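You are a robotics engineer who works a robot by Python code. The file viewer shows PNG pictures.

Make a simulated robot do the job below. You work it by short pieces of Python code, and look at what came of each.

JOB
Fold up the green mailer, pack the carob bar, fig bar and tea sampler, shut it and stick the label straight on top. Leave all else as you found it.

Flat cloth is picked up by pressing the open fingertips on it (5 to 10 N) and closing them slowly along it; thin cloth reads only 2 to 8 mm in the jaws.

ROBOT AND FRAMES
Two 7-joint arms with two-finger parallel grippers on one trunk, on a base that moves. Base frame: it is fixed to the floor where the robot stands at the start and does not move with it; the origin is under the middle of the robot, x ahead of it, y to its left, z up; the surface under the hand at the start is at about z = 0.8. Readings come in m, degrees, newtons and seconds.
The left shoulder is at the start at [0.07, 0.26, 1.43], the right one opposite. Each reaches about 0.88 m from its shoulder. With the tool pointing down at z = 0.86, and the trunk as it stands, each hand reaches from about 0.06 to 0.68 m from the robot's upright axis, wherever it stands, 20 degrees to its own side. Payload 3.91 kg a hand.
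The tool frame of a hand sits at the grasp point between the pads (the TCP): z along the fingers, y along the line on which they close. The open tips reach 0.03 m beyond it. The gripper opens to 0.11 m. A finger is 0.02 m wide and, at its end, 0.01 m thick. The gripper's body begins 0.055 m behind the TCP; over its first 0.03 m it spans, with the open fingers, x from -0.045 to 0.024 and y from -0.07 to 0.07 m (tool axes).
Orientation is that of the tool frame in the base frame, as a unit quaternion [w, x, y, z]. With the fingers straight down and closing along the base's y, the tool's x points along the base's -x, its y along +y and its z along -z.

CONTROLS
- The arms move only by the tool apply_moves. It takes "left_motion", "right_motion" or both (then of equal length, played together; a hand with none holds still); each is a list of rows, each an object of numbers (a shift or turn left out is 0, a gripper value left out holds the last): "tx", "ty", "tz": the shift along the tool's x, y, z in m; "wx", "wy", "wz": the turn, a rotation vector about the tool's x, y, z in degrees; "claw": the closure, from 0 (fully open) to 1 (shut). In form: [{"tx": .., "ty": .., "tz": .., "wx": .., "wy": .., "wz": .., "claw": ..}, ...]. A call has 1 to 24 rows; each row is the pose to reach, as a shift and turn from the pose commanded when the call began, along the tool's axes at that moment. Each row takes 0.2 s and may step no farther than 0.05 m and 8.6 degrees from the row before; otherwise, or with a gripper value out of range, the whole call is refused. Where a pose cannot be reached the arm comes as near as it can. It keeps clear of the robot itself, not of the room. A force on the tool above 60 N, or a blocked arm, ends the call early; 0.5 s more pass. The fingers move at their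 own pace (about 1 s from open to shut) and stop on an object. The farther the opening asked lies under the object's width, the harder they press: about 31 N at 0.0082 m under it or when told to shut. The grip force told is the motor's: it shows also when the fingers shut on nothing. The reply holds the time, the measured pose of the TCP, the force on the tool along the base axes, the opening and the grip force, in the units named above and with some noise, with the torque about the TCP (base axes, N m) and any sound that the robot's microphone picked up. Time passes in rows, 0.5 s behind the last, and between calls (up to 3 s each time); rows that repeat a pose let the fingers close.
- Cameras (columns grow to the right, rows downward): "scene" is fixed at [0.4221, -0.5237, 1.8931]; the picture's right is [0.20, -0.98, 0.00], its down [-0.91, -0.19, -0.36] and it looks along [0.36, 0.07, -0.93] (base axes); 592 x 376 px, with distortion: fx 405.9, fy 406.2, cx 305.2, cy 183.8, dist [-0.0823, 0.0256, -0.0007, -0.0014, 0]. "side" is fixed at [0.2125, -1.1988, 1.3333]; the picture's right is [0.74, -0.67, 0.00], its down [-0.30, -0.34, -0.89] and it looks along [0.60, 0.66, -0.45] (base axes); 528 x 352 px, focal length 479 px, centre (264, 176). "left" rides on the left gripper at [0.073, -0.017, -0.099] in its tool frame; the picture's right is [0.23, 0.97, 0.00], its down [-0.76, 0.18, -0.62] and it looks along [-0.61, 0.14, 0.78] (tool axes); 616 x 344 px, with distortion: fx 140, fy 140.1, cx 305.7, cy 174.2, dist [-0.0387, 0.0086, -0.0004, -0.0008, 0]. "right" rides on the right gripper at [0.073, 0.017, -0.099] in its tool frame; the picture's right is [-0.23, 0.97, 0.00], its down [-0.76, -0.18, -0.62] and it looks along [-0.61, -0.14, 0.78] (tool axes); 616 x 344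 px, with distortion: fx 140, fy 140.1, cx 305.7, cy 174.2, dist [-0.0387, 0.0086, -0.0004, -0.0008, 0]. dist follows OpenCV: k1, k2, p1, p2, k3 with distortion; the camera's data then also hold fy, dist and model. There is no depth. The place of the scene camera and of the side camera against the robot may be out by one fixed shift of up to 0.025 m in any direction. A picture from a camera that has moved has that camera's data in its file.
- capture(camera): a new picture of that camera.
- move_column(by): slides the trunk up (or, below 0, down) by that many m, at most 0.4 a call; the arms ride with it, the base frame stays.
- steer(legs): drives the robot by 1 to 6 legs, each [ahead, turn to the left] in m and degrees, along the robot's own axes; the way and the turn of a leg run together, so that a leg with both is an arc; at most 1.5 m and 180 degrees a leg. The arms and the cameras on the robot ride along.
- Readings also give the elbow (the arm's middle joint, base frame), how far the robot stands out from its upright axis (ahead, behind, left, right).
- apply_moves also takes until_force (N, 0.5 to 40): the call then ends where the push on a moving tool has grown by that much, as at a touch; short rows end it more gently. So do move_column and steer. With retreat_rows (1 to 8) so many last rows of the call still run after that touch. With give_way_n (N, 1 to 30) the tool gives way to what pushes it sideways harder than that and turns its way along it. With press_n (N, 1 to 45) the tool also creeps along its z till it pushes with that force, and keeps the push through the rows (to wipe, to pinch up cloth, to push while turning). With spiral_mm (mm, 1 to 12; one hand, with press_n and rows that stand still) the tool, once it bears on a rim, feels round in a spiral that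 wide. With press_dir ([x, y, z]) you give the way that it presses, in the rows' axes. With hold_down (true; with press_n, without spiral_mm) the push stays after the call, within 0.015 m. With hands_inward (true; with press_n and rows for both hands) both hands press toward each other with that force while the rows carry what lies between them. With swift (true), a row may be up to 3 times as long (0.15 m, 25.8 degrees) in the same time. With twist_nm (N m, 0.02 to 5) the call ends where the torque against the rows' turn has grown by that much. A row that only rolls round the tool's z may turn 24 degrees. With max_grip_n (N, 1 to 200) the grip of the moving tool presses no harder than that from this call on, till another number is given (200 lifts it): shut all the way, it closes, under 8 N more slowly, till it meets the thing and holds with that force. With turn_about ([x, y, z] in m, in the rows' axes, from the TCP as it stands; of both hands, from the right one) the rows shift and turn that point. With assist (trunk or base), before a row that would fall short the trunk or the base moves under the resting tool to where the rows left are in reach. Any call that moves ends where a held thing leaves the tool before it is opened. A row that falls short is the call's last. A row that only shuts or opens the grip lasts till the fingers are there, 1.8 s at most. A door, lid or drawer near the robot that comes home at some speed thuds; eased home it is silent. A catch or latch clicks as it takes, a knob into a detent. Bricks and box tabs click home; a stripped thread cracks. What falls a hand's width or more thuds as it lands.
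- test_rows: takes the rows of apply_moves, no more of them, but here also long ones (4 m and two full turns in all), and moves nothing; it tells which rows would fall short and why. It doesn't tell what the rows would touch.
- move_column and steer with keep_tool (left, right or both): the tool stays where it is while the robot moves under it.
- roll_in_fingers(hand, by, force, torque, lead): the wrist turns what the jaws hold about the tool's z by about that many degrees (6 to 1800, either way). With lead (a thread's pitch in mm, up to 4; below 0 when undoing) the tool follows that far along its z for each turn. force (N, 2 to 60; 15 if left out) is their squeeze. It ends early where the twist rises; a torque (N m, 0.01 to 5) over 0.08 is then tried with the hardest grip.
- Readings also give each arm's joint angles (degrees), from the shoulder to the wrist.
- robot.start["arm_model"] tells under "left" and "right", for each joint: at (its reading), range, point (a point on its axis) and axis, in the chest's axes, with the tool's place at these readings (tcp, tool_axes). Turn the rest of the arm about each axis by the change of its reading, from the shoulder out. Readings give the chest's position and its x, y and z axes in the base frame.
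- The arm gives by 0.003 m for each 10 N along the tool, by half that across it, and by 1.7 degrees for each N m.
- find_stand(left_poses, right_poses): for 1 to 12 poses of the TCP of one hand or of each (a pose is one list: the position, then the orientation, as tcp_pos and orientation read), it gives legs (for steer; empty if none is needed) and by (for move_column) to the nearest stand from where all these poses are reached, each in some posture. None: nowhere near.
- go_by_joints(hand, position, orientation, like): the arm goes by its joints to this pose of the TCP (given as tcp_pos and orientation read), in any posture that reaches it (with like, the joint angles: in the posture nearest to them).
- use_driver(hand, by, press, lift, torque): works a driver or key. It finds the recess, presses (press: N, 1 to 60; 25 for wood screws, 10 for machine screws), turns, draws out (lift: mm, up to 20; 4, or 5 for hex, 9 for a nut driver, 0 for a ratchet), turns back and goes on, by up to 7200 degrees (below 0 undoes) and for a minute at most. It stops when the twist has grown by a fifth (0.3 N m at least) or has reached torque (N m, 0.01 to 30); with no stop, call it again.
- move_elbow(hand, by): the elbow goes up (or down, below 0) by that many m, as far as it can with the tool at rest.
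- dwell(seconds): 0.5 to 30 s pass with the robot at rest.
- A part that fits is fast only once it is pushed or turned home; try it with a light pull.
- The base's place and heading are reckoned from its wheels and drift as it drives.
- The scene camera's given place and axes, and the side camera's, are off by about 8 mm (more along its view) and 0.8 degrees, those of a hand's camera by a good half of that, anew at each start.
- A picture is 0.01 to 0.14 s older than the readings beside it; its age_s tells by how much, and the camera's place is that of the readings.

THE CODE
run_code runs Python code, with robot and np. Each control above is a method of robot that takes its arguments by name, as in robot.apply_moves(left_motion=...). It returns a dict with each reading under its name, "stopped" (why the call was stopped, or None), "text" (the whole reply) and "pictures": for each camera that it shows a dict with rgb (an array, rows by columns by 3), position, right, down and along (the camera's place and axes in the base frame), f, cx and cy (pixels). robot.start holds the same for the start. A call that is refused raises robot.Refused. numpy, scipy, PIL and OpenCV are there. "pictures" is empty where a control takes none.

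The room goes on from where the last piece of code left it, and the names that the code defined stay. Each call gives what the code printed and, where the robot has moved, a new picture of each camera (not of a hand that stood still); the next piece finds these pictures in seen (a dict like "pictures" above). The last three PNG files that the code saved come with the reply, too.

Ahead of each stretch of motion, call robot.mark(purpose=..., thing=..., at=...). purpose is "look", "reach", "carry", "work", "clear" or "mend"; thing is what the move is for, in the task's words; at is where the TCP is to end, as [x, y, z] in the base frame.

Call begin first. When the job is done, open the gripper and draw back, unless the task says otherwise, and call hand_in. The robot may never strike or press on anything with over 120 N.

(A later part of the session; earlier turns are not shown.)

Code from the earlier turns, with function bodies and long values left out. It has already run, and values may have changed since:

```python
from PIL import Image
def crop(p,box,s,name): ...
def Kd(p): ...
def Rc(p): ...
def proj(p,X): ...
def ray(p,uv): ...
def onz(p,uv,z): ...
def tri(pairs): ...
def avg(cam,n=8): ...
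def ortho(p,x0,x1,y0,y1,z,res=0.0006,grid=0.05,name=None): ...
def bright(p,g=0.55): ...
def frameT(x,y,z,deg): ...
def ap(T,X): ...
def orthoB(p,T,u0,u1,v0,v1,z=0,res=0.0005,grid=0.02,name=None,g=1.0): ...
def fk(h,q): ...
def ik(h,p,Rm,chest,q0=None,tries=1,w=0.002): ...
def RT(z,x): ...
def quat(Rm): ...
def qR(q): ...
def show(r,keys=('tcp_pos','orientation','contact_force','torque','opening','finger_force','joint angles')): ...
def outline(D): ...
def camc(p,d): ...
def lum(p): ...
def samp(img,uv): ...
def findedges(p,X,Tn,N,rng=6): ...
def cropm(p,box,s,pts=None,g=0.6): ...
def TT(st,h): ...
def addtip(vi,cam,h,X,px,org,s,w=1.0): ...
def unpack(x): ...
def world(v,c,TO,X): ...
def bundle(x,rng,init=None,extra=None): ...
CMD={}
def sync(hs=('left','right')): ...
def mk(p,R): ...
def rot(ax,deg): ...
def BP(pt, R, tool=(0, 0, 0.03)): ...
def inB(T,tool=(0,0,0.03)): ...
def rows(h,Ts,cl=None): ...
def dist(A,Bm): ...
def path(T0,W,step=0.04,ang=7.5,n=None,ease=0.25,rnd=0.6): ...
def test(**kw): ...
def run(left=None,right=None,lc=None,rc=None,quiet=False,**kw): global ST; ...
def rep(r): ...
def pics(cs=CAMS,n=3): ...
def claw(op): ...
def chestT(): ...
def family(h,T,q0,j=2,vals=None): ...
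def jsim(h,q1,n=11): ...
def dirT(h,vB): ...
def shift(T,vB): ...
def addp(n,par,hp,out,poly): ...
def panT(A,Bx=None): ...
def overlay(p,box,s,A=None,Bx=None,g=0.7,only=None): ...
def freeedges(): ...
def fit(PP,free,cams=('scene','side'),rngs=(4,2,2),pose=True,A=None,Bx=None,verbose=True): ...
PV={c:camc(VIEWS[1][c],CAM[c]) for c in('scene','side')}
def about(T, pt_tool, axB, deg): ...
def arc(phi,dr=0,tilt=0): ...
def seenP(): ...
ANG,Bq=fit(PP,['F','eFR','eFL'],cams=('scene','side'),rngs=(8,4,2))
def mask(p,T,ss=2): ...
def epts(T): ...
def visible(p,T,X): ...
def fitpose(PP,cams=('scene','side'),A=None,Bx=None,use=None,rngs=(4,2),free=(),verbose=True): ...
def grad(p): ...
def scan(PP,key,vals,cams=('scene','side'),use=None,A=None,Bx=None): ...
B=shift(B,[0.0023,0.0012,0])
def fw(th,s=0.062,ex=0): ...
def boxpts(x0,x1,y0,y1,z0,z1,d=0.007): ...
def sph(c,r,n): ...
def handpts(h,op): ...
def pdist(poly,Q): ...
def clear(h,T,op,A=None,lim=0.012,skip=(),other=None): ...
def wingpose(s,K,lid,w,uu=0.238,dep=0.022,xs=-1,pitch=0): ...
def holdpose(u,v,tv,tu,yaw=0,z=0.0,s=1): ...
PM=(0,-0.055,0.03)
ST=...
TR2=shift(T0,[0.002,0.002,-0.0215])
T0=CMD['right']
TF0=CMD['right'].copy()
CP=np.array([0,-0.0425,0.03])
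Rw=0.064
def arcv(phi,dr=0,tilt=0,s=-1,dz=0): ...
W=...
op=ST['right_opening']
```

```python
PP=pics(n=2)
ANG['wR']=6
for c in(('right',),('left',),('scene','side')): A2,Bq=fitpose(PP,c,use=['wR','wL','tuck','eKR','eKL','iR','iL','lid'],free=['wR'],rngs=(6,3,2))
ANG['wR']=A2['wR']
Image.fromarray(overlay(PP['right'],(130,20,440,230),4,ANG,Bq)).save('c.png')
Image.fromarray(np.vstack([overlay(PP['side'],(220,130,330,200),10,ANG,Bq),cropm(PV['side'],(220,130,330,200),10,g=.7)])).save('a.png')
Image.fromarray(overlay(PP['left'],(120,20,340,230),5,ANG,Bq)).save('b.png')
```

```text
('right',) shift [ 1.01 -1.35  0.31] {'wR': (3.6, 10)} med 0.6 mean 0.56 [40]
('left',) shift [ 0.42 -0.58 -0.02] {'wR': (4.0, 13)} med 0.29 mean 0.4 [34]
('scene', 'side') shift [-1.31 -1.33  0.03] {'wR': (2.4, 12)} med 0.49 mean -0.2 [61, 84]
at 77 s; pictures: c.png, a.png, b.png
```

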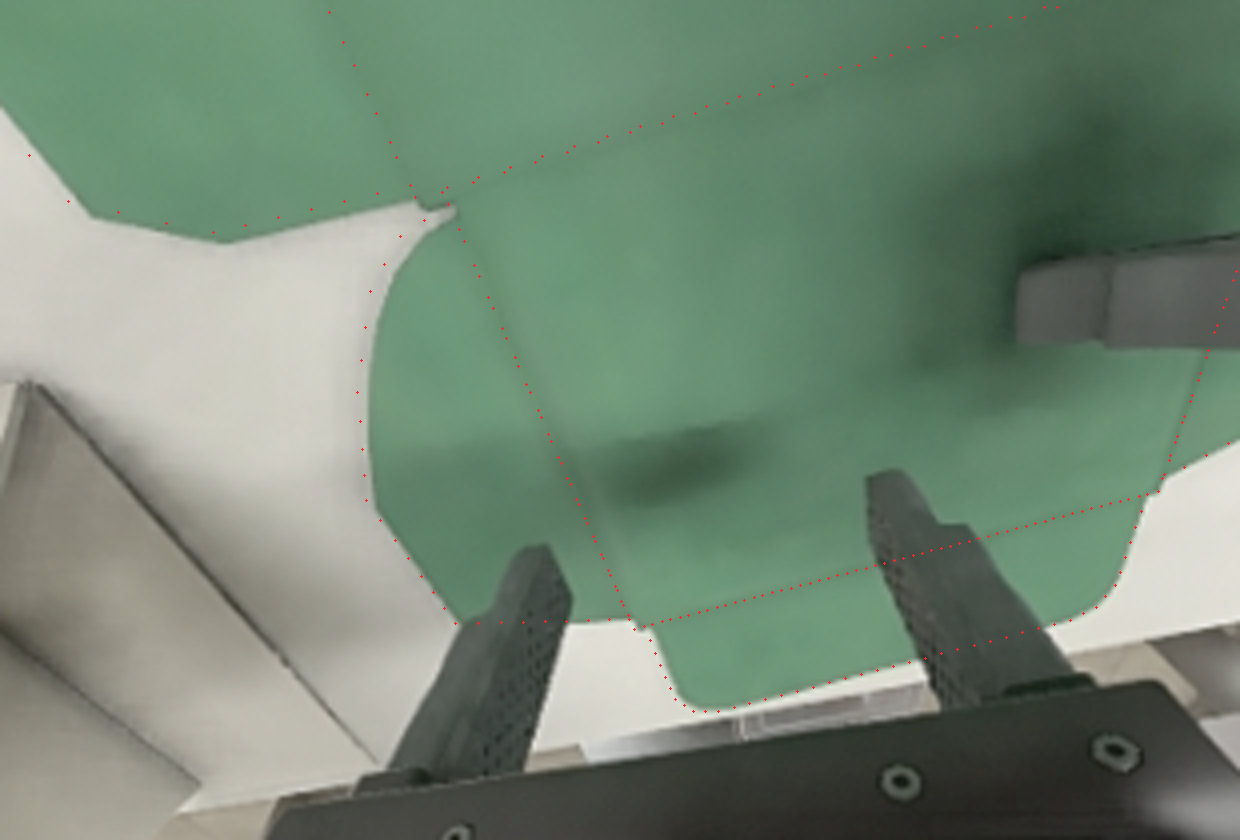

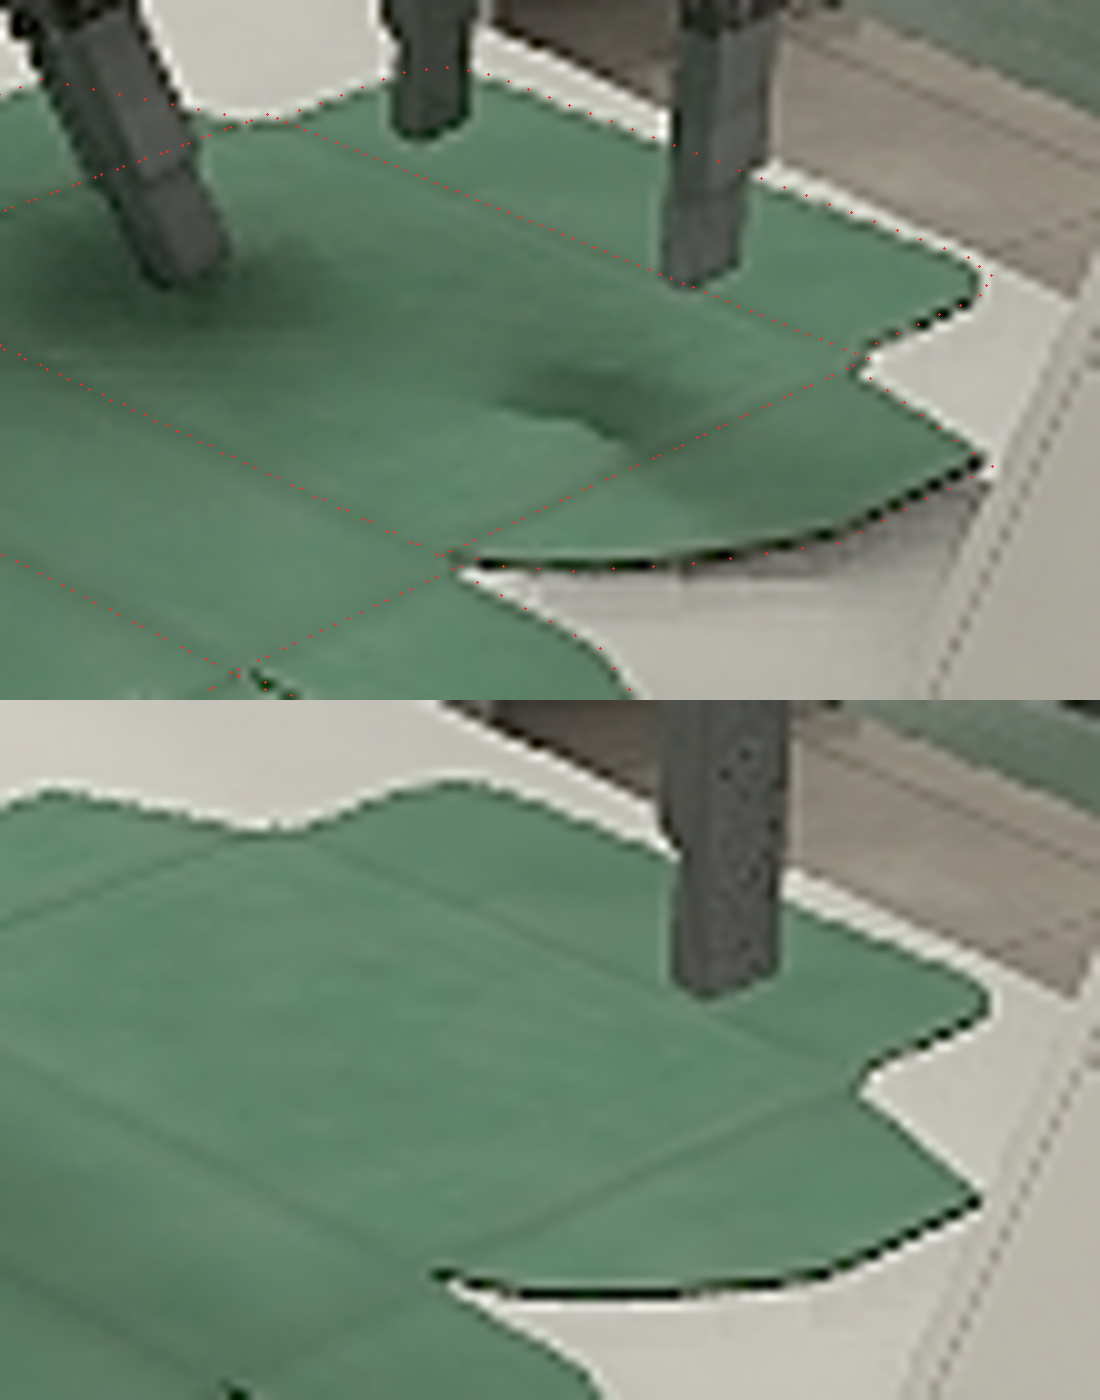

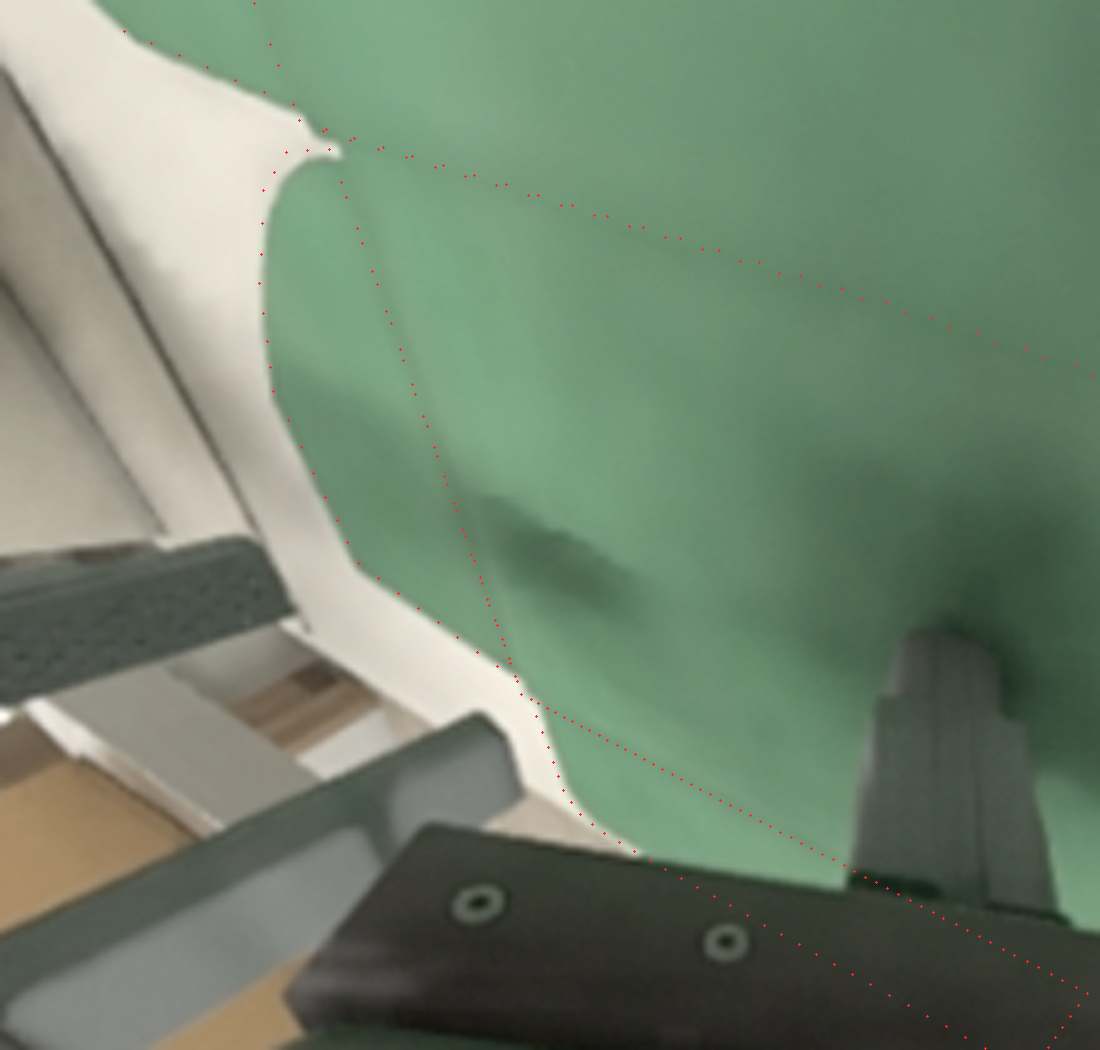

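```python
RW=rot([0,1,0],-4)@rot([1,0,0],10)@RT([0,0,-1],[-1,0,0])
off=np.array([0.002,0.0005,-0.003])
T1=BP(np.array([0.238,-0.182,0.0020])+off,RW,PM)
Rp=path(CMD['right'],[shift(T1,[0,-0.002,0.022]),T1],step=0.018,ease=0.6)
print(clear('right',T1,.11,skip=('wR','lid')))
t=test(right=Rp)
robot.mark(purpose='mend',thing='green mailer',at=T1[:3,3].tolist())
r=run(right=Rp+[shift(T1,[0,d,0]) for d in(0.003,0.006,0.008,0.0085)],rc=0,max_grip_n=200)
print(inB(TT(ST,'right'),(0.01,-.055,.03))*1000,inB(TT(ST,'right'),(0.01,-.065,.03))*1000)
PP=seenP(); Image.fromarray(np.hstack([cropm(PP['right'],(215,130,295,220),9),cropm(PP['side'],(280,130,340,220),9)])).save('c.png')
```

```text
[('f-', 'table', -2)]
every row is in reach
t 79.5 stopped: None ["right joints allow a turn about the tool's z of: [50.0, -330.0]"]
  left tipB [214.2  42.6   3.7] F_B [-2.5  1.8 24.2] Tq [-0.09, 0.19, -0.04] op 0.0 g 24.5 err [ 0.1 -0.   0. ] 0.2 q [ 75   8 -87  47 -58   3 126]
  right tipB [ 237.  -119.1   11.4] F_B [ 0.1 -1.  -1. ] Tq [0.04, 0.01, -0.01] op 0.1101 g 0.1 err [-2.4 -0.3  2.8] 0.4 q [  84   -3 -125   24  -58   34  129]
[ 227.9574 -173.2327    0.9065] [ 228.1272 -183.0743   -0.8582]
at 79 s; pictures: scene, right, side, c.png
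```

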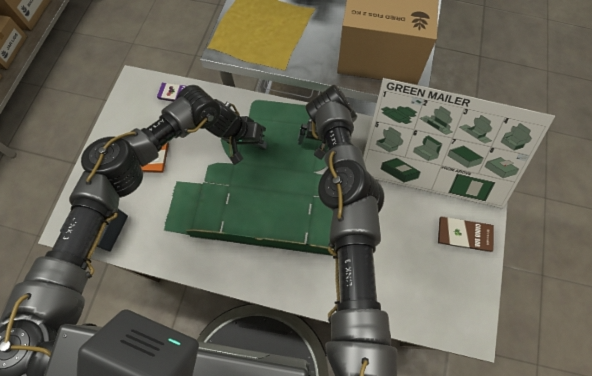

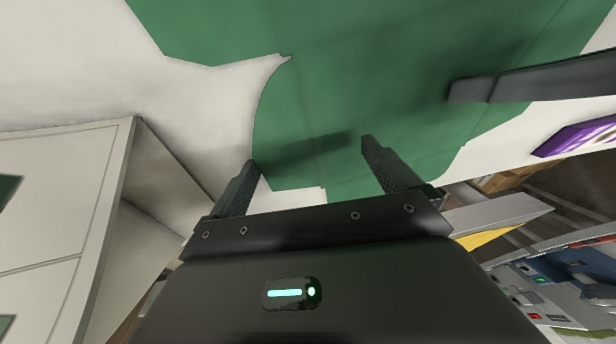

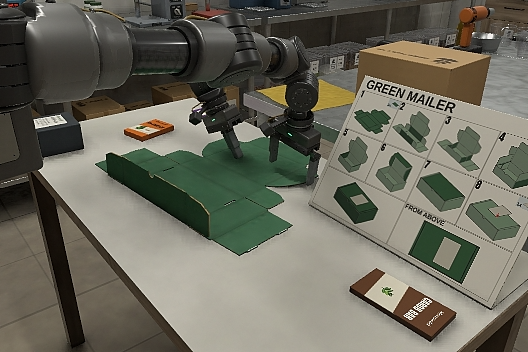

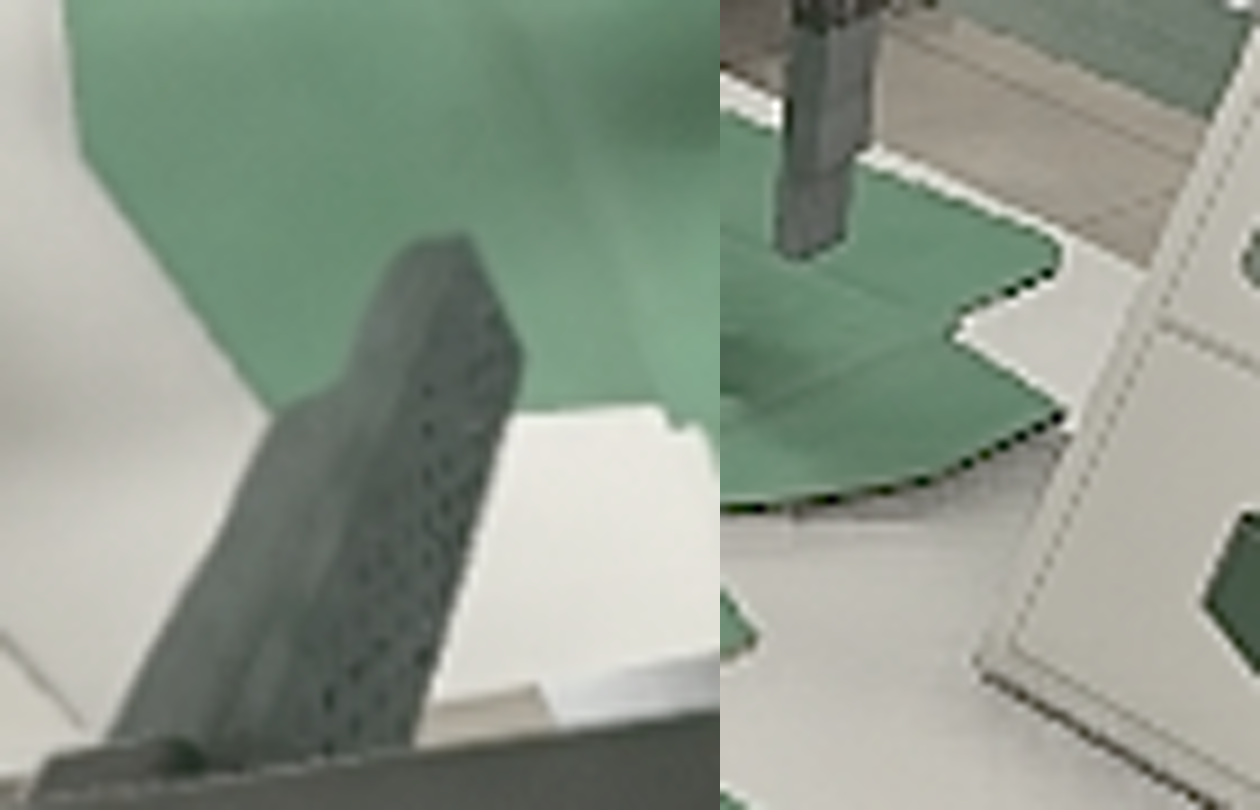

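```python
TF0=CMD['right'].copy(); CP=np.array([0,-0.055,0.027])
def arc2(phi,pre,tilt,p0=4.):
    a=np.radians(phi);b=np.radians(p0); return shift(about(TF0,CP,[1,0,0],tilt),[0,Rw*(np.cos(b)-np.cos(a))+pre,Rw*(np.sin(a)-np.sin(b))])
W=[arc2(4,0.0025,0),arc2(4.5,0.004,0),arc2(9,0.0045,1),arc2(16,0.005,3),arc2(24,0.005,4),arc2(32,0.005,4),arc2(39,0.005,4)]
robot.mark(purpose='work',thing='green mailer',at=W[-1][:3,3].tolist())
r=run(right=W)
print(inB(TT(ST,'right'),PM)*1000)
PP=pics(('right','side'),1); Image.fromarray(np.hstack([cropm(PP['right'],(215,130,295,220),9),cropm(PP['side'],(270,120,340,210),9)])).save('c.png')
```

```text
t 81.2 stopped: None ["right joints allow a turn about the tool's z of: [50.0, -330.0]"]
  left tipB [214.2  42.6   3.6] F_B [-1.8  2.6 23.5] Tq [-0.07, 0.15, -0.03] op 0.0 g 24.0 err [ 0.1 -0.1  0. ] 0.2 q [ 75   8 -87  47 -58   3 126]
  right tipB [ 237.1 -103.    50.5] F_B [-0.8 -5.7  1.3] Tq [-0.3, -0.05, -0.04] op 0.1101 g 0.8 err [-2.4 -2.3  2.4] 0.8 q [  88   -1 -116   30  -62   30  128]
[ 237.7135 -156.4751   37.8471]
at 81 s; pictures: scene, right, side, c.png
```

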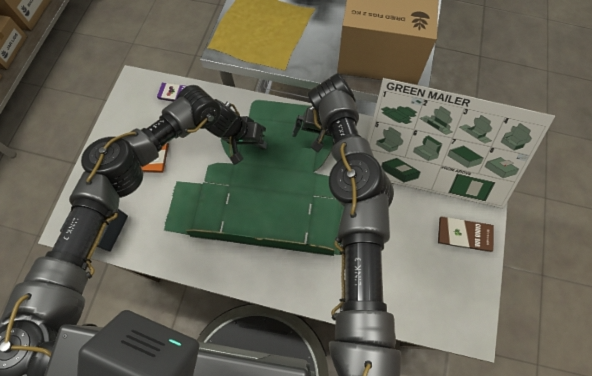

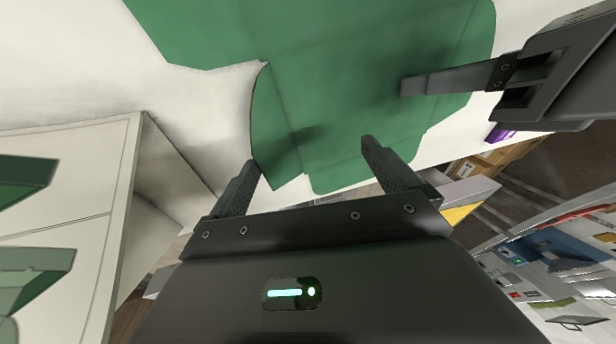

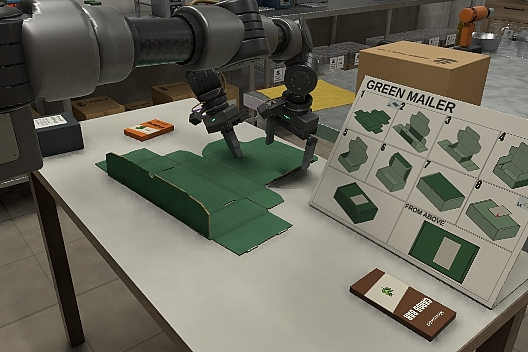

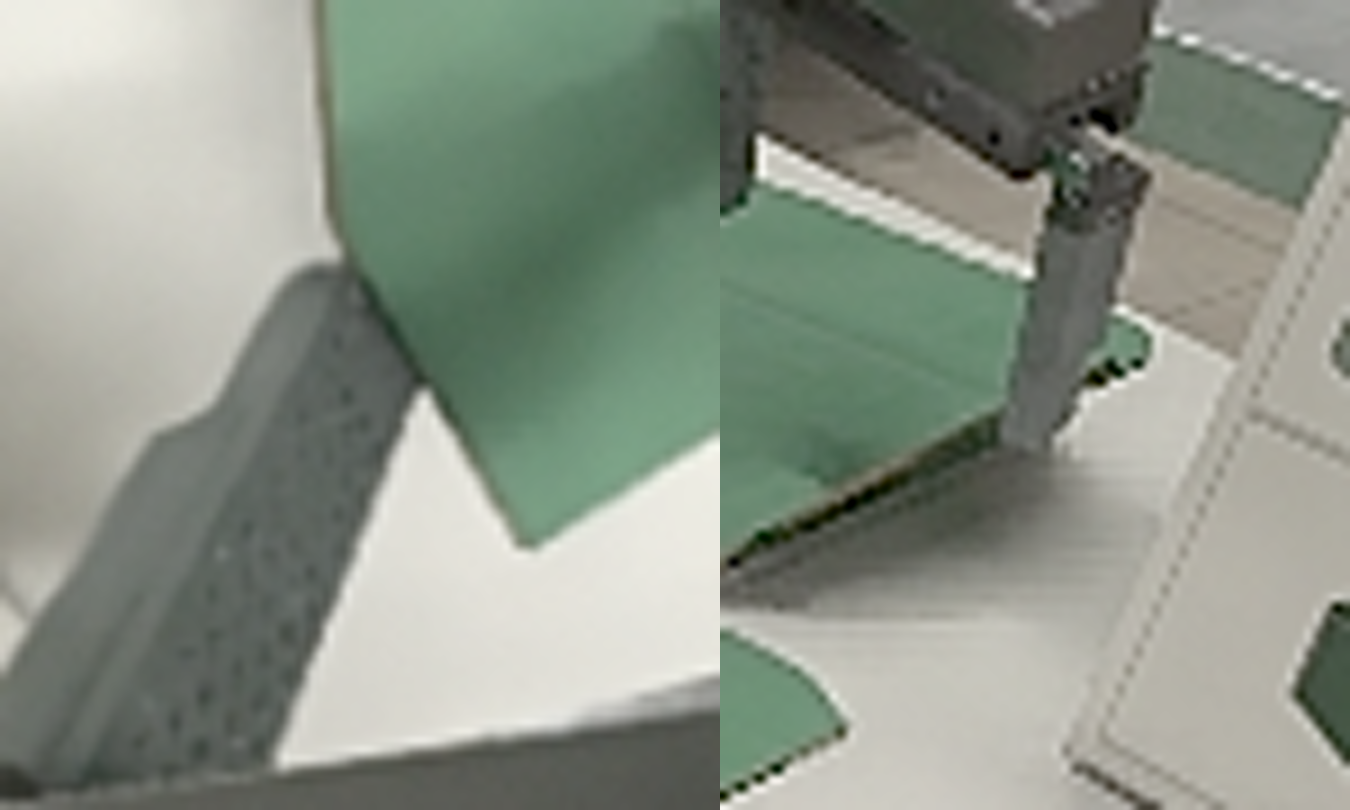

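```python
RP_=rot([0,1,0],-4)@rot([1,0,0],14)@RT([0,0,-1],[-1,0,0])
off=np.array([0.002,0.001,-0.0025])
W=[BP(np.array([0.238,v,z])+off,RP_,PM) for v,z in((-0.146,0.044),(-0.135,0.046),(-0.126,0.044))]; C=[0,0,0]
for k,op in enumerate((0.09,0.068,0.046,0.024,0.006,0.0,0.0)):
    s=0.042-0.02*min(1,(k+1)/5)
    W.append(BP(np.array([0.238,-0.1125-0.002-s*np.cos(np.radians(76)),s*np.sin(np.radians(76))])+off*[1,0.5,1],RP_,(0,-max(op,0.002)/2,0.03))); C.append(claw(op))
print(clear('right',W[-1],0.002,dict(ANG,wR=76),skip=('wR',)),clear('right',W[2],.11,dict(ANG,wR=76),skip=('wR',),other=('left',TT(ST,'left'),0)))
robot.mark(purpose='reach',thing='green mailer',at=W[-1][:3,3].tolist())
t=test(right=W)
r=run(right=W,rc=C); ANG['wR']=76
PP=pics(n=1); Image.fromarray(overlay(PP['side'],(200,90,340,210),7)).save('c.png')
```

```text
[] []
every row is in reach
t 83.4 stopped: None ["right joints allow a turn about the tool's z of: [50.0, -330.0]"]
  left tipB [214.2  42.7   3.7] F_B [ 0.3  1.2 22.7] Tq [-0.07, 0.07, 0.0] op 0.0 g 24.3 err [-0.1  0.   0. ] 0.2 q [ 75   8 -88  47 -57   3 125]
  right tipB [ 237.5 -117.1   28.1] F_B [-3.7 -0.7 13.4] Tq [0.18, 0.15, -0.25] op 0.0024 g 30.8 err [-2.7  0.9  8.9] 0.9 q [  85    0 -118   27  -58   32  127]
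at 83 s; pictures: scene, right, side, c.png
```

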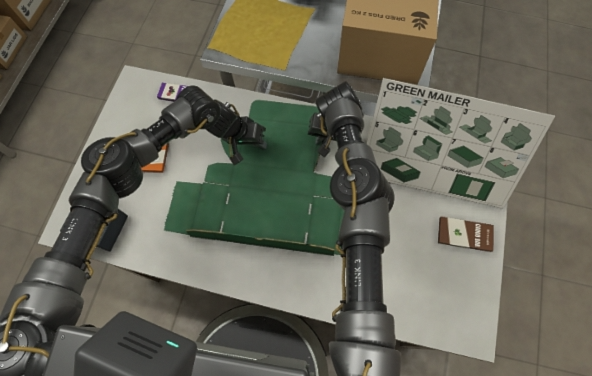

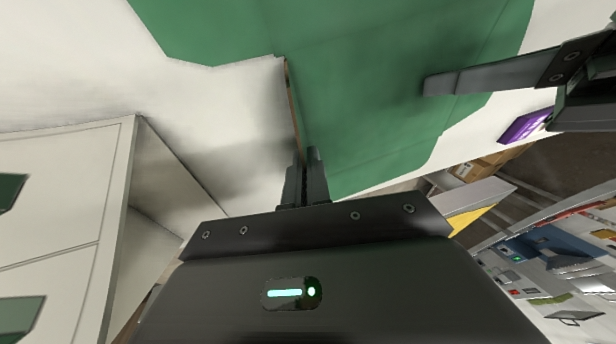

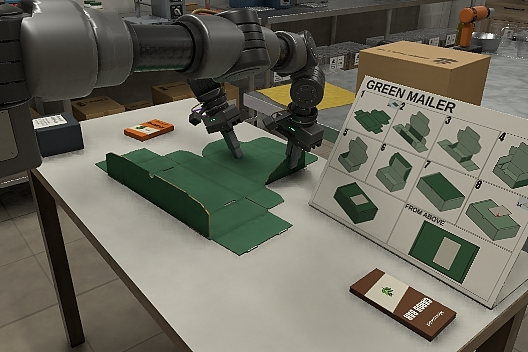

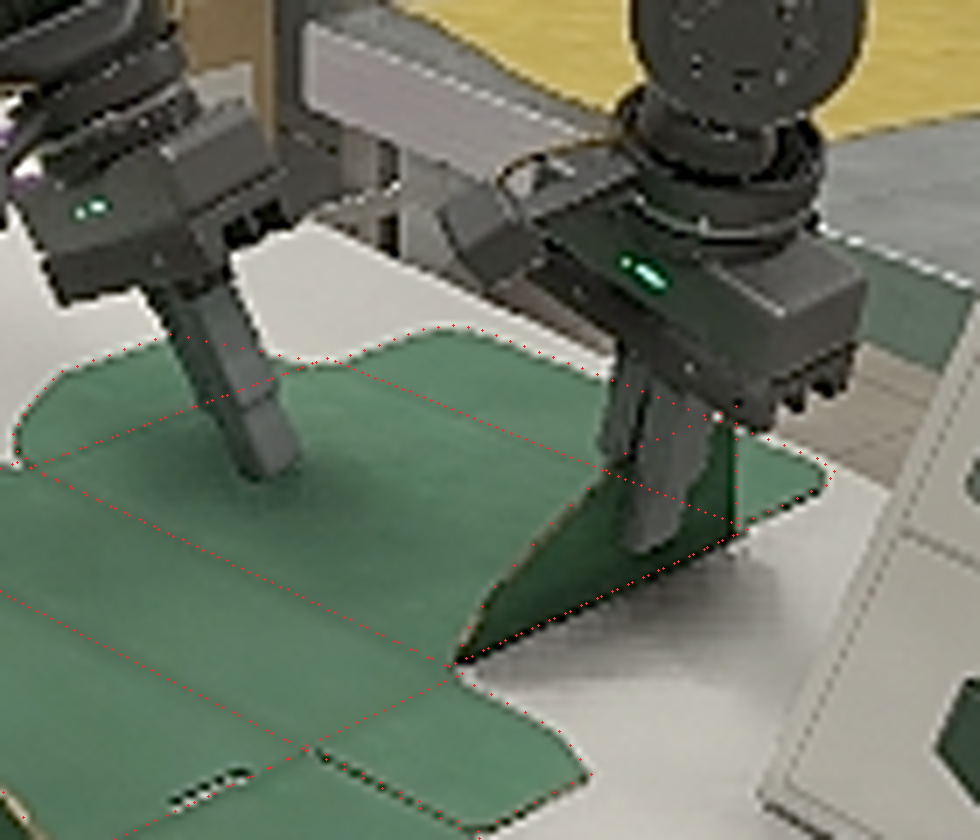

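```python
def unpress(h):
    T=TT(ST,h); F=np.array(ST[h+'_contact_force'])@B[:3,:3]; CMD[h]=shift(T,[0,0,-0.00053*F[2]])
unpress('left')
TL=holdpose(0.0,0.05,30,15,z=0.010)
Lp=path(CMD['left'],[shift(CMD['left'],[0,0,0.025]),shift(TL,[0.03,0,0.015]),TL],step=0.035,ease=0.5)
print([clear('left',a,0,other=('right',TT(ST,'right'),0.002),skip=('floor','lid','K',('f+','table'),('f-','table'))) for a in Lp])
t=test(left=Lp)
robot.mark(purpose='reach',thing='green mailer',at=TL[:3,3].tolist())
r=run(left=Lp)
robot.mark(purpose='work',thing='green mailer',at=shift(TL,[0,0,-0.01])[:3,3].tolist())
r=run(left=[CMD['left']]*4,press_n=30,hold_down=True,press_dir=dirT('left',[0,0,-1]))
PP=pics(n=1)
for c in(('right',),('left',),('scene','side')): A2,Bq=fitpose(PP,c,use=['wL','tuck','eKR','eKL','iR','iL','lid'])
```

```text
[[], [], [], [], [], [], [], [], [], []]
every row is in reach
t 86.7 stopped: None ["left joints allow a turn about the tool's z of: [340.0, -20.0]"]
  left tipB [ 0.8 51.5 17.9] F_B [-0.  -0.2  0.7] Tq [-0.05, -0.02, -0.02] op 0.0 g 24.5 err [1.1 1.3 0.7] 0.9 q [ 63  30 -82 114 -58 -30 155]
  right tipB [ 237.  -117.7   27.4] F_B [-4.4 -0.7 16.6] Tq [0.25, 0.2, -0.01] op 0.0024 g 30.6 err [-3.1  0.2  8.2] 0.9 q [  85    0 -118   27  -59   32  126]
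t 87.8 stopped: None ["left joints allow a turn about the tool's z of: [340.0, -20.0]"]
  left tipB [ 1.8 50.7  5.5] F_B [-1.5  2.7 22.6] Tq [-0.13, 0.05, 0.0] op 0.0 g 24.0 err [0. 0. 0.] 0.0 q [ 61  30 -82 113 -56 -30 151]
  right tipB [ 237.1 -117.6   27.4] F_B [ 2.1 -0.8 13.1] Tq [0.18, 0.27, 0.0] op 0.0024 g 30.7 err [-3.1  0.3  8.2] 0.9 q [  85    0 -119   27  -58   33  126]
('right',) shift [-2.01 -4.8   0.22] {} med 0.2 mean -0.08 [29]
('left',) shift [-0.89 -4.49  1.05] {} med 0.22 mean 0.18 [34]
('scene', 'side') shift [-1.7  -4.43  0.79] {} med 0.36 mean -0.06 [52, 77]
at 88 s; pictures: scene, left, side
```

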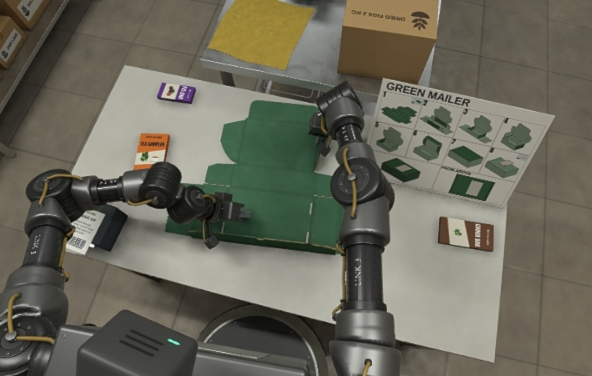

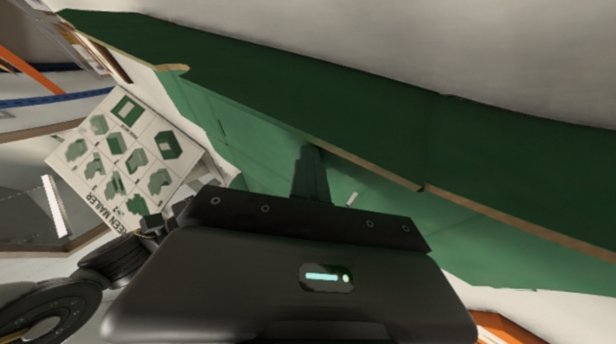

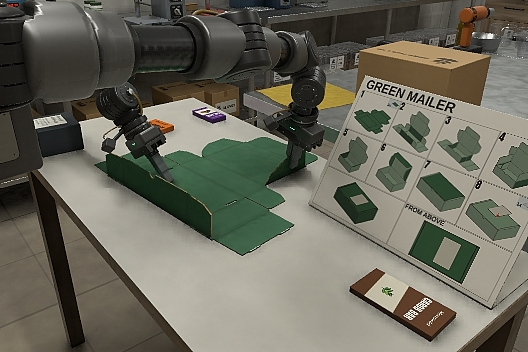

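```python
B=B@frameT(-0.001,-0.0044,0,0.85)
Tm=TT(ST,'right'); Rl=B[:3,:3].T@Tm[:3,:3]; print('tool z',Rl[:,2],'tool y',Rl[:,1],inB(Tm)*1000)
ANG.update(wR=76,K=0,lid=0)
G=np.linalg.inv(panT(ANG)['wR'])@Tm; print(G, ap(G,[0,0,.03]))
OFF=np.array([0.002,0.0,-0.002])
def WP(K,l,w): return shift(panT(dict(ANG,K=K,lid=l,wR=w))['wR']@G,OFF)
from scipy.interpolate import PchipInterpolator
kk=np.array([(0,0,76),(10,6,76),(25,10,74),(45,10,66),(70,3,50),(92,-6,32),(112,-14,16),(133,-20,6)],float)
PC=PchipInterpolator(kk[:,0],kk[:,1:])
Ks=[1,3.5,7.5,12.5,18,24,30.5,37,44,51,58,65,72,78.5,84.5,89,92]
W=[WP(K,*PC(K)) for K in Ks]
print([np.round(dist(a,b),3).tolist() for a,b in zip([CMD['right']]+W[:-1],W)])
print([clear('right',w,0.002,dict(ANG,K=K,lid=PC(K)[0],wR=PC(K)[1]),skip=('wR',),other=('left',TT(ST,'left'),0)) for w,K in zip(W,Ks)])
t=test(right=W)
if 'every row' in t['text']:
    robot.mark(purpose='work',thing='green mailer',at=W[-1][:3,3].tolist())
    r=run(right=W[:8]); ANG.update(K=37,lid=float(PC(37)[0]),wR=float(PC(37)[1]))
    PP=pics(('side','scene'),1); Image.fromarray(overlay(PP['side'],(80,20,340,270),4)).save('c.png')
```

```text
tool z [ 0.0768  0.2546 -0.964 ] tool y [-0.      0.9668  0.2553] [ 236.3496 -116.7346   27.3802]
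[[-0.997  -0.      0.0768  0.234 ]
 [ 0.0768 -0.0139  0.997  -0.17  ]
 [ 0.0011  0.9999  0.0138  0.0021]
 [ 0.      0.      0.      1.    ]] [ 0.2363 -0.1401  0.0025]
[[0.01, 2.175], [0.01, 4.245], [0.015, 6.4], [0.018, 7.081], [0.018, 7.432], [0.018, 7.196], [0.018, 6.747], [0.017, 7.016], [0.019, 7.763], [0.017, 7.355], [0.015, 6.664], [0.014, 6.539], [0.013, 6.772], [0.011, 6.516], [0.01, 6.118], [0.007, 4.586], [0.005, 3.029]]
[[], [], [], [], [], [], [], [], [], [], [], [], [], [], [], [], []]
every row is in reach
t 89.9 stopped: None ["right joints allow a turn about the tool's z of: [60.0, -310.0]"]
  left tipB [ 3.6 55.1  5.4] F_B [-4.5  4.2 29.8] Tq [-0.1, 0.16, -0.03] op 0.0 g 24.5 err [ 0.1 -0.  -0.1] 0.3 q [ 61  30 -82 113 -56 -30 151]
  right tipB [ 175.5 -121.4  124.5] F_B [ 2.5 -1.6 -0.3] Tq [0.06, -0.13, -0.16] op 0.0024 g 31.3 err [-2.2 -1.8  2.8] 0.7 q [  80   40 -100  110  -23  -41  122]
at 90 s; pictures: scene, right, side, c.png
```

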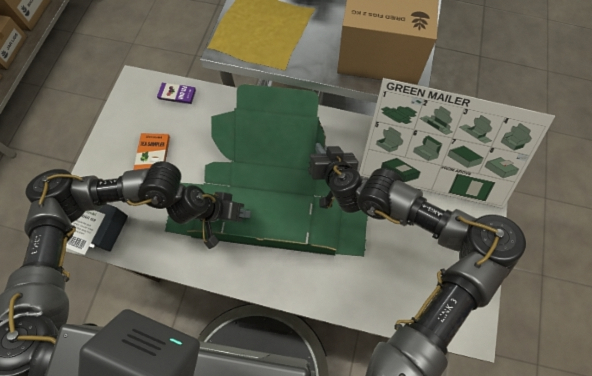

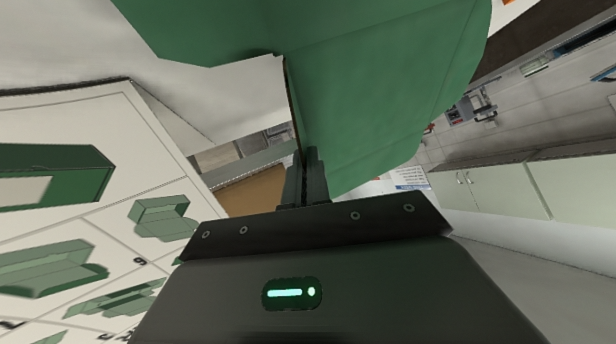

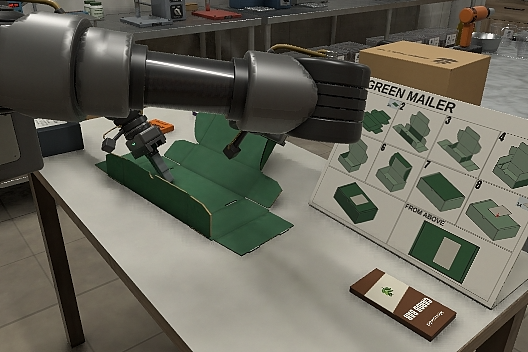

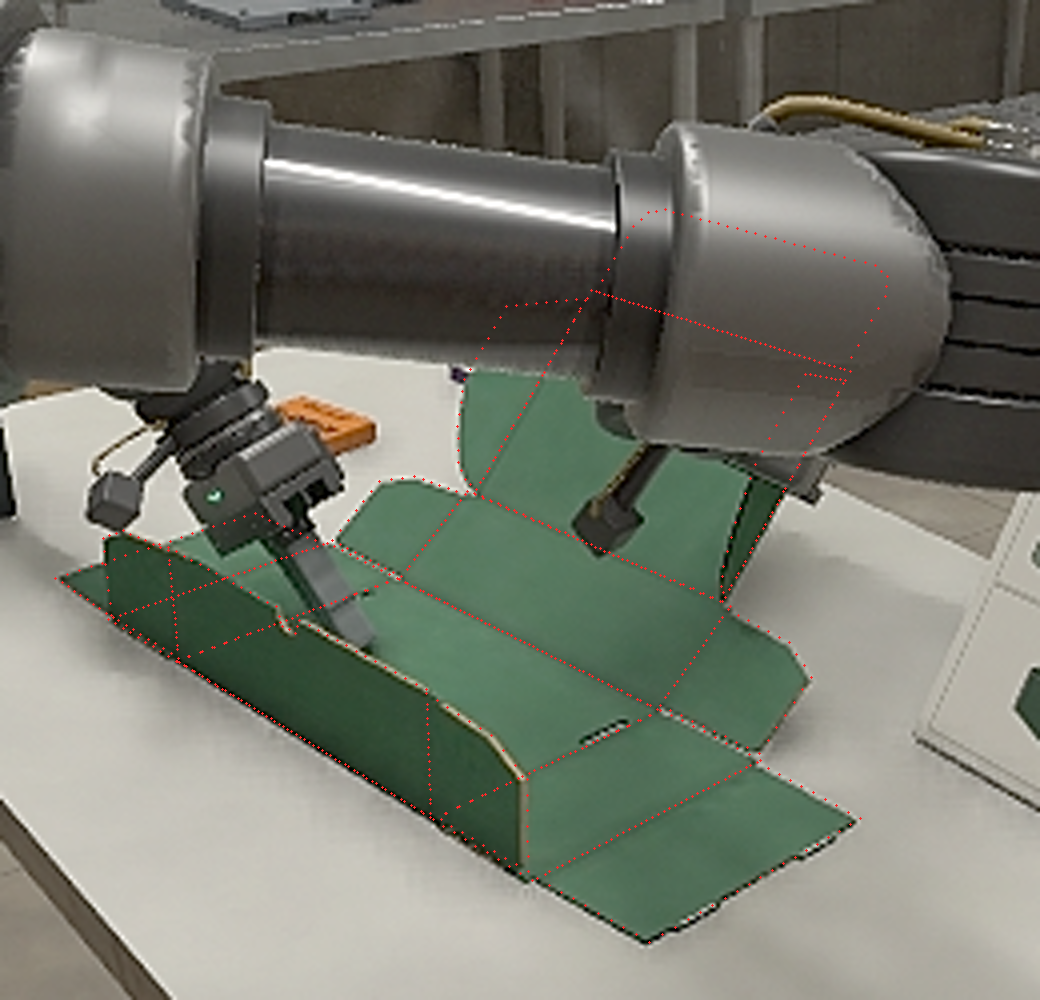

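```python
W2=[shift(w,[0,0,-0.004*min(1,max(0,(K-60)/30))]) for w,K in zip(W[8:],Ks[8:])]
robot.mark(purpose='work',thing='green mailer',at=W2[-1][:3,3].tolist())
r=run(right=W2); ANG.update(K=92,lid=-6,wR=32)
PP=pics(n=1); Image.fromarray(overlay(PP['side'],(80,20,340,270),4)).save('c.png');Image.fromarray(overlay(PP['scene'],(140,100,400,300),4)).save('a.png')
```

```text
t 92.1 stopped: None ["right joints allow a turn about the tool's z of: [110.0, -240.0]"]
  left tipB [ 3.7 55.1  5.5] F_B [-3.1  3.6 29.5] Tq [-0.14, 0.1, -0.06] op 0.0 g 24.0 err [ 0.2  0.1 -0.1] 0.3 q [ 60  30 -82 113 -56 -30 151]
  right tipB [  66.6 -136.5  158.1] F_B [4.  1.5 8. ] Tq [0.24, -0.58, -0.21] op 0.0025 g 30.7 err [-1.6 -1.9  5.5] 1.9 q [  59   56 -104  108   31   15   64]
at 92 s; pictures: scene, right, side, c.png, a.png
```

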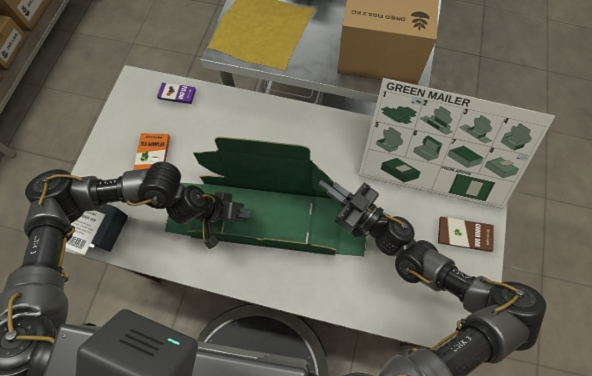

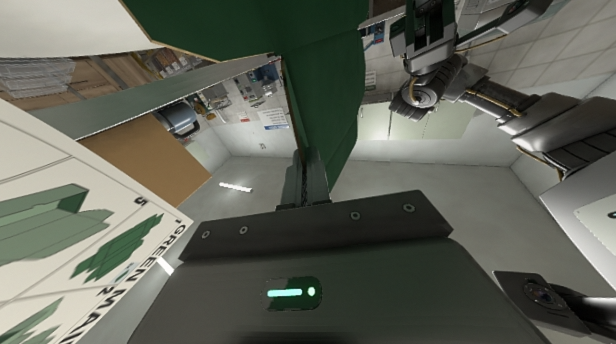

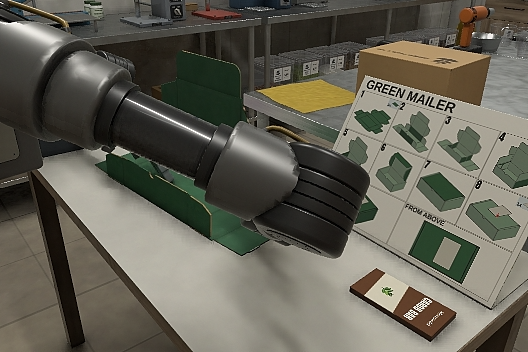

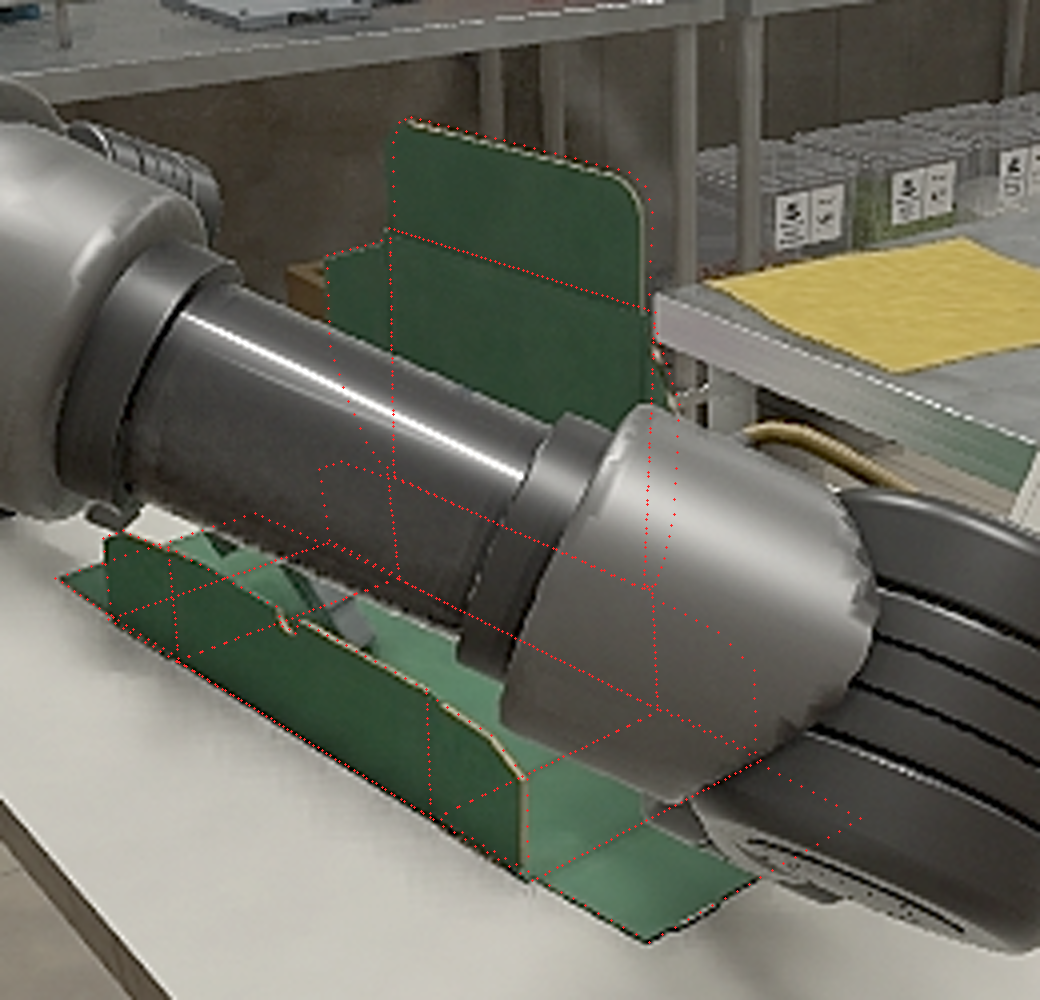

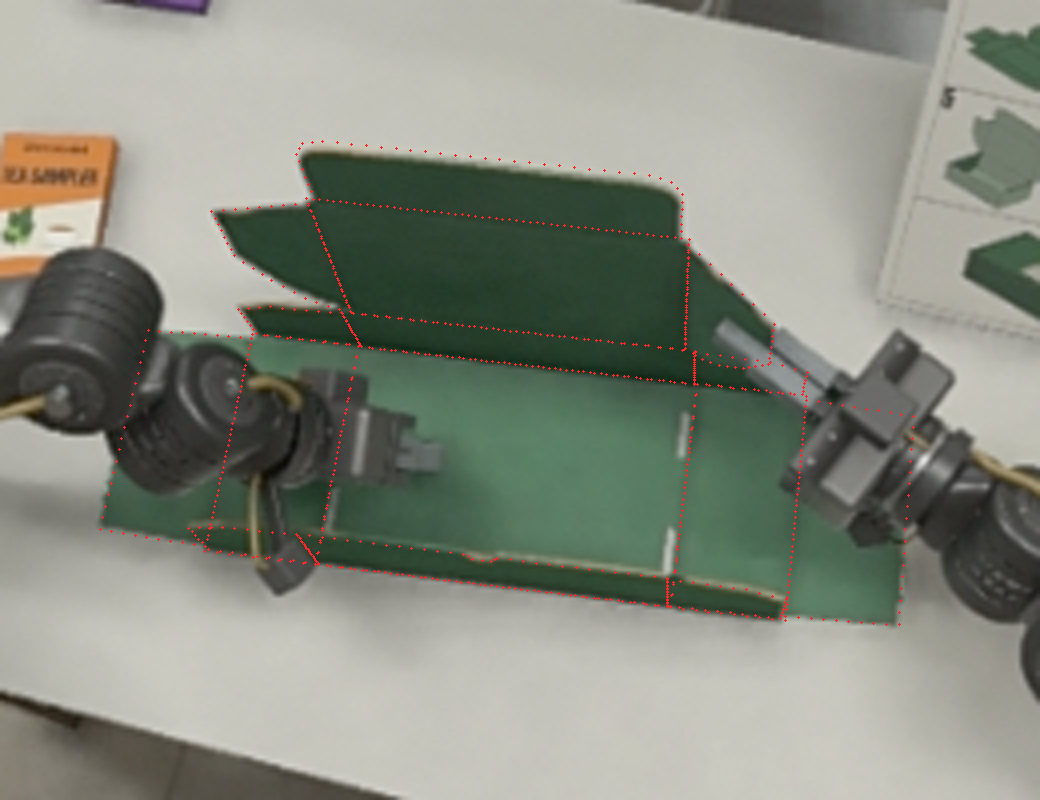

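```python
print(ST['right_elbow'],ST['chest position'])
q=np.array(ST['right_joint angles']); ch=chestT()
for K in(92,112,133):
    T=WP(K,*PC(K)); q,e,m=ik('right',T[:3,3],T[:3,:3],ch,q0=q,w=.02); print(q.round(0),ap(ch,fk('right',q)[2][3:6]).round(2).tolist(),clear('right',T,.002,dict(ANG,K=K,lid=PC(K)[0],wR=PC(K)[1]),skip=('wR',),lim=0.03))
unpress('left')
TL=holdpose(-0.035,0.111,49,4,z=0.008)
Lp=path(CMD['left'],[shift(CMD['left'],[0,0,0.028]),shift(TL,[0,0,0.008]),TL],step=0.02,ang=5,ease=0.5)
print([clear('left',a,0,skip=('floor','sL',('f+','table'),('f-','table'))) for a in Lp])
Rp=[shift(CMD['right'],[0,0,-0.002]),shift(CMD['right'],[0,0,-0.0035])]
Lp=[CMD['left']]+Lp
t=test(left=Lp)
robot.mark(purpose='reach',thing='green mailer',at=TL[:3,3].tolist())
r=run(left=Lp,right=Rp)
robot.mark(purpose='work',thing='green mailer',at=shift(TL,[0,0,-0.01])[:3,3].tolist())
r=run(left=[CMD['left']]*5,press_n=32,hold_down=True,press_dir=dirT('left',[0,0,-1]))
PP=pics(n=1)
for c in(('left',),('scene','side')): A2,Bq=fitpose(PP,c,use=['iR','iL','sR','sL','F'])
Image.fromarray(overlay(PP['scene'],(140,100,400,300),4)).save('a.png')
```

```text
[0.54, -0.9172, 1.0796] [0.2449, -0.3705, 1.2113]
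[  59.   56. -105.  108.   30.   14.   66.] [[0.54, -0.92, 1.09], [0.64, -0.75, 0.95], [0.69, -0.69, 0.95]] [('f+', 'lid', 26), ('f-', 'lid', 26)]
[  61.   55. -107.   99.   30.   38.   59.] [[0.55, -0.91, 1.08], [0.66, -0.77, 0.94], [0.72, -0.72, 0.92]] [('f+', 'lid', 26), ('f-', 'lid', 26), ('cam', 'table', 29), ('cam', 'iR', 27)]
[  63.   53. -113.   94.   31.   51.   44.] [[0.56, -0.9, 1.09], [0.67, -0.78, 0.92], [0.72, -0.73, 0.9]] [('f+', 'lid', 27), ('f-', 'lid', 27), ('cam', 'table', 10), ('cam', 'iR', 8)]
[[], [], [], [], [], [], [], [], []]
every row is in reach
t 95.2 stopped: None ["left joints allow a turn about the tool's z of: [310.0, -30.0]", "right joints allow a turn about the tool's z of: [110.0, -240.0]"]
  left tipB [-35.9 111.7  19.8] F_B [-0.2 -0.4  0.6] Tq [0.01, -0.01, 0.03] op 0.0 g 23.6 err [-0.9  0.4  3.9] 0.9 q [ 50  47 -75 116 -43  -6 140]
  right tipB [  66.  -136.2  159.3] F_B [ 2.6 -1.2 15.3] Tq [0.33, -0.59, -0.18] op 0.0025 g 31.2 err [-2.  -1.6 10.1] 2.2 q [  58   56 -104  108   32   16   64]
t 96.5 stopped: None ["left joints allow a turn about the tool's z of: [310.0, -40.0]"]
  left tipB [-36.6 112.9   5.7] F_B [-0.5  5.  26.2] Tq [-0.35, 0.2, -0.11] op 0.0 g 24.3 err [0. 0. 0.] 0.0 q [ 48  47 -75 113 -41  -5 136]
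  right tipB [  67.2 -134.9  158.3] F_B [ 3.8 -1.4 15.2] Tq [0.17, -0.68, -0.19] op 0.0025 g 31.2 err [-0.8 -0.3  9.2] 2.3 q [  58   56 -104  108   32   16   64]
('left',) shift [-0.14 -0.42 -0.27] {} med 0.67 mean 0.23 [60]
('scene', 'side') shift [-0.05  2.   -0.19] {} med 0.41 mean -0.04 [47, 14]
at 96 s; pictures: scene, right, left, side, a.png
```

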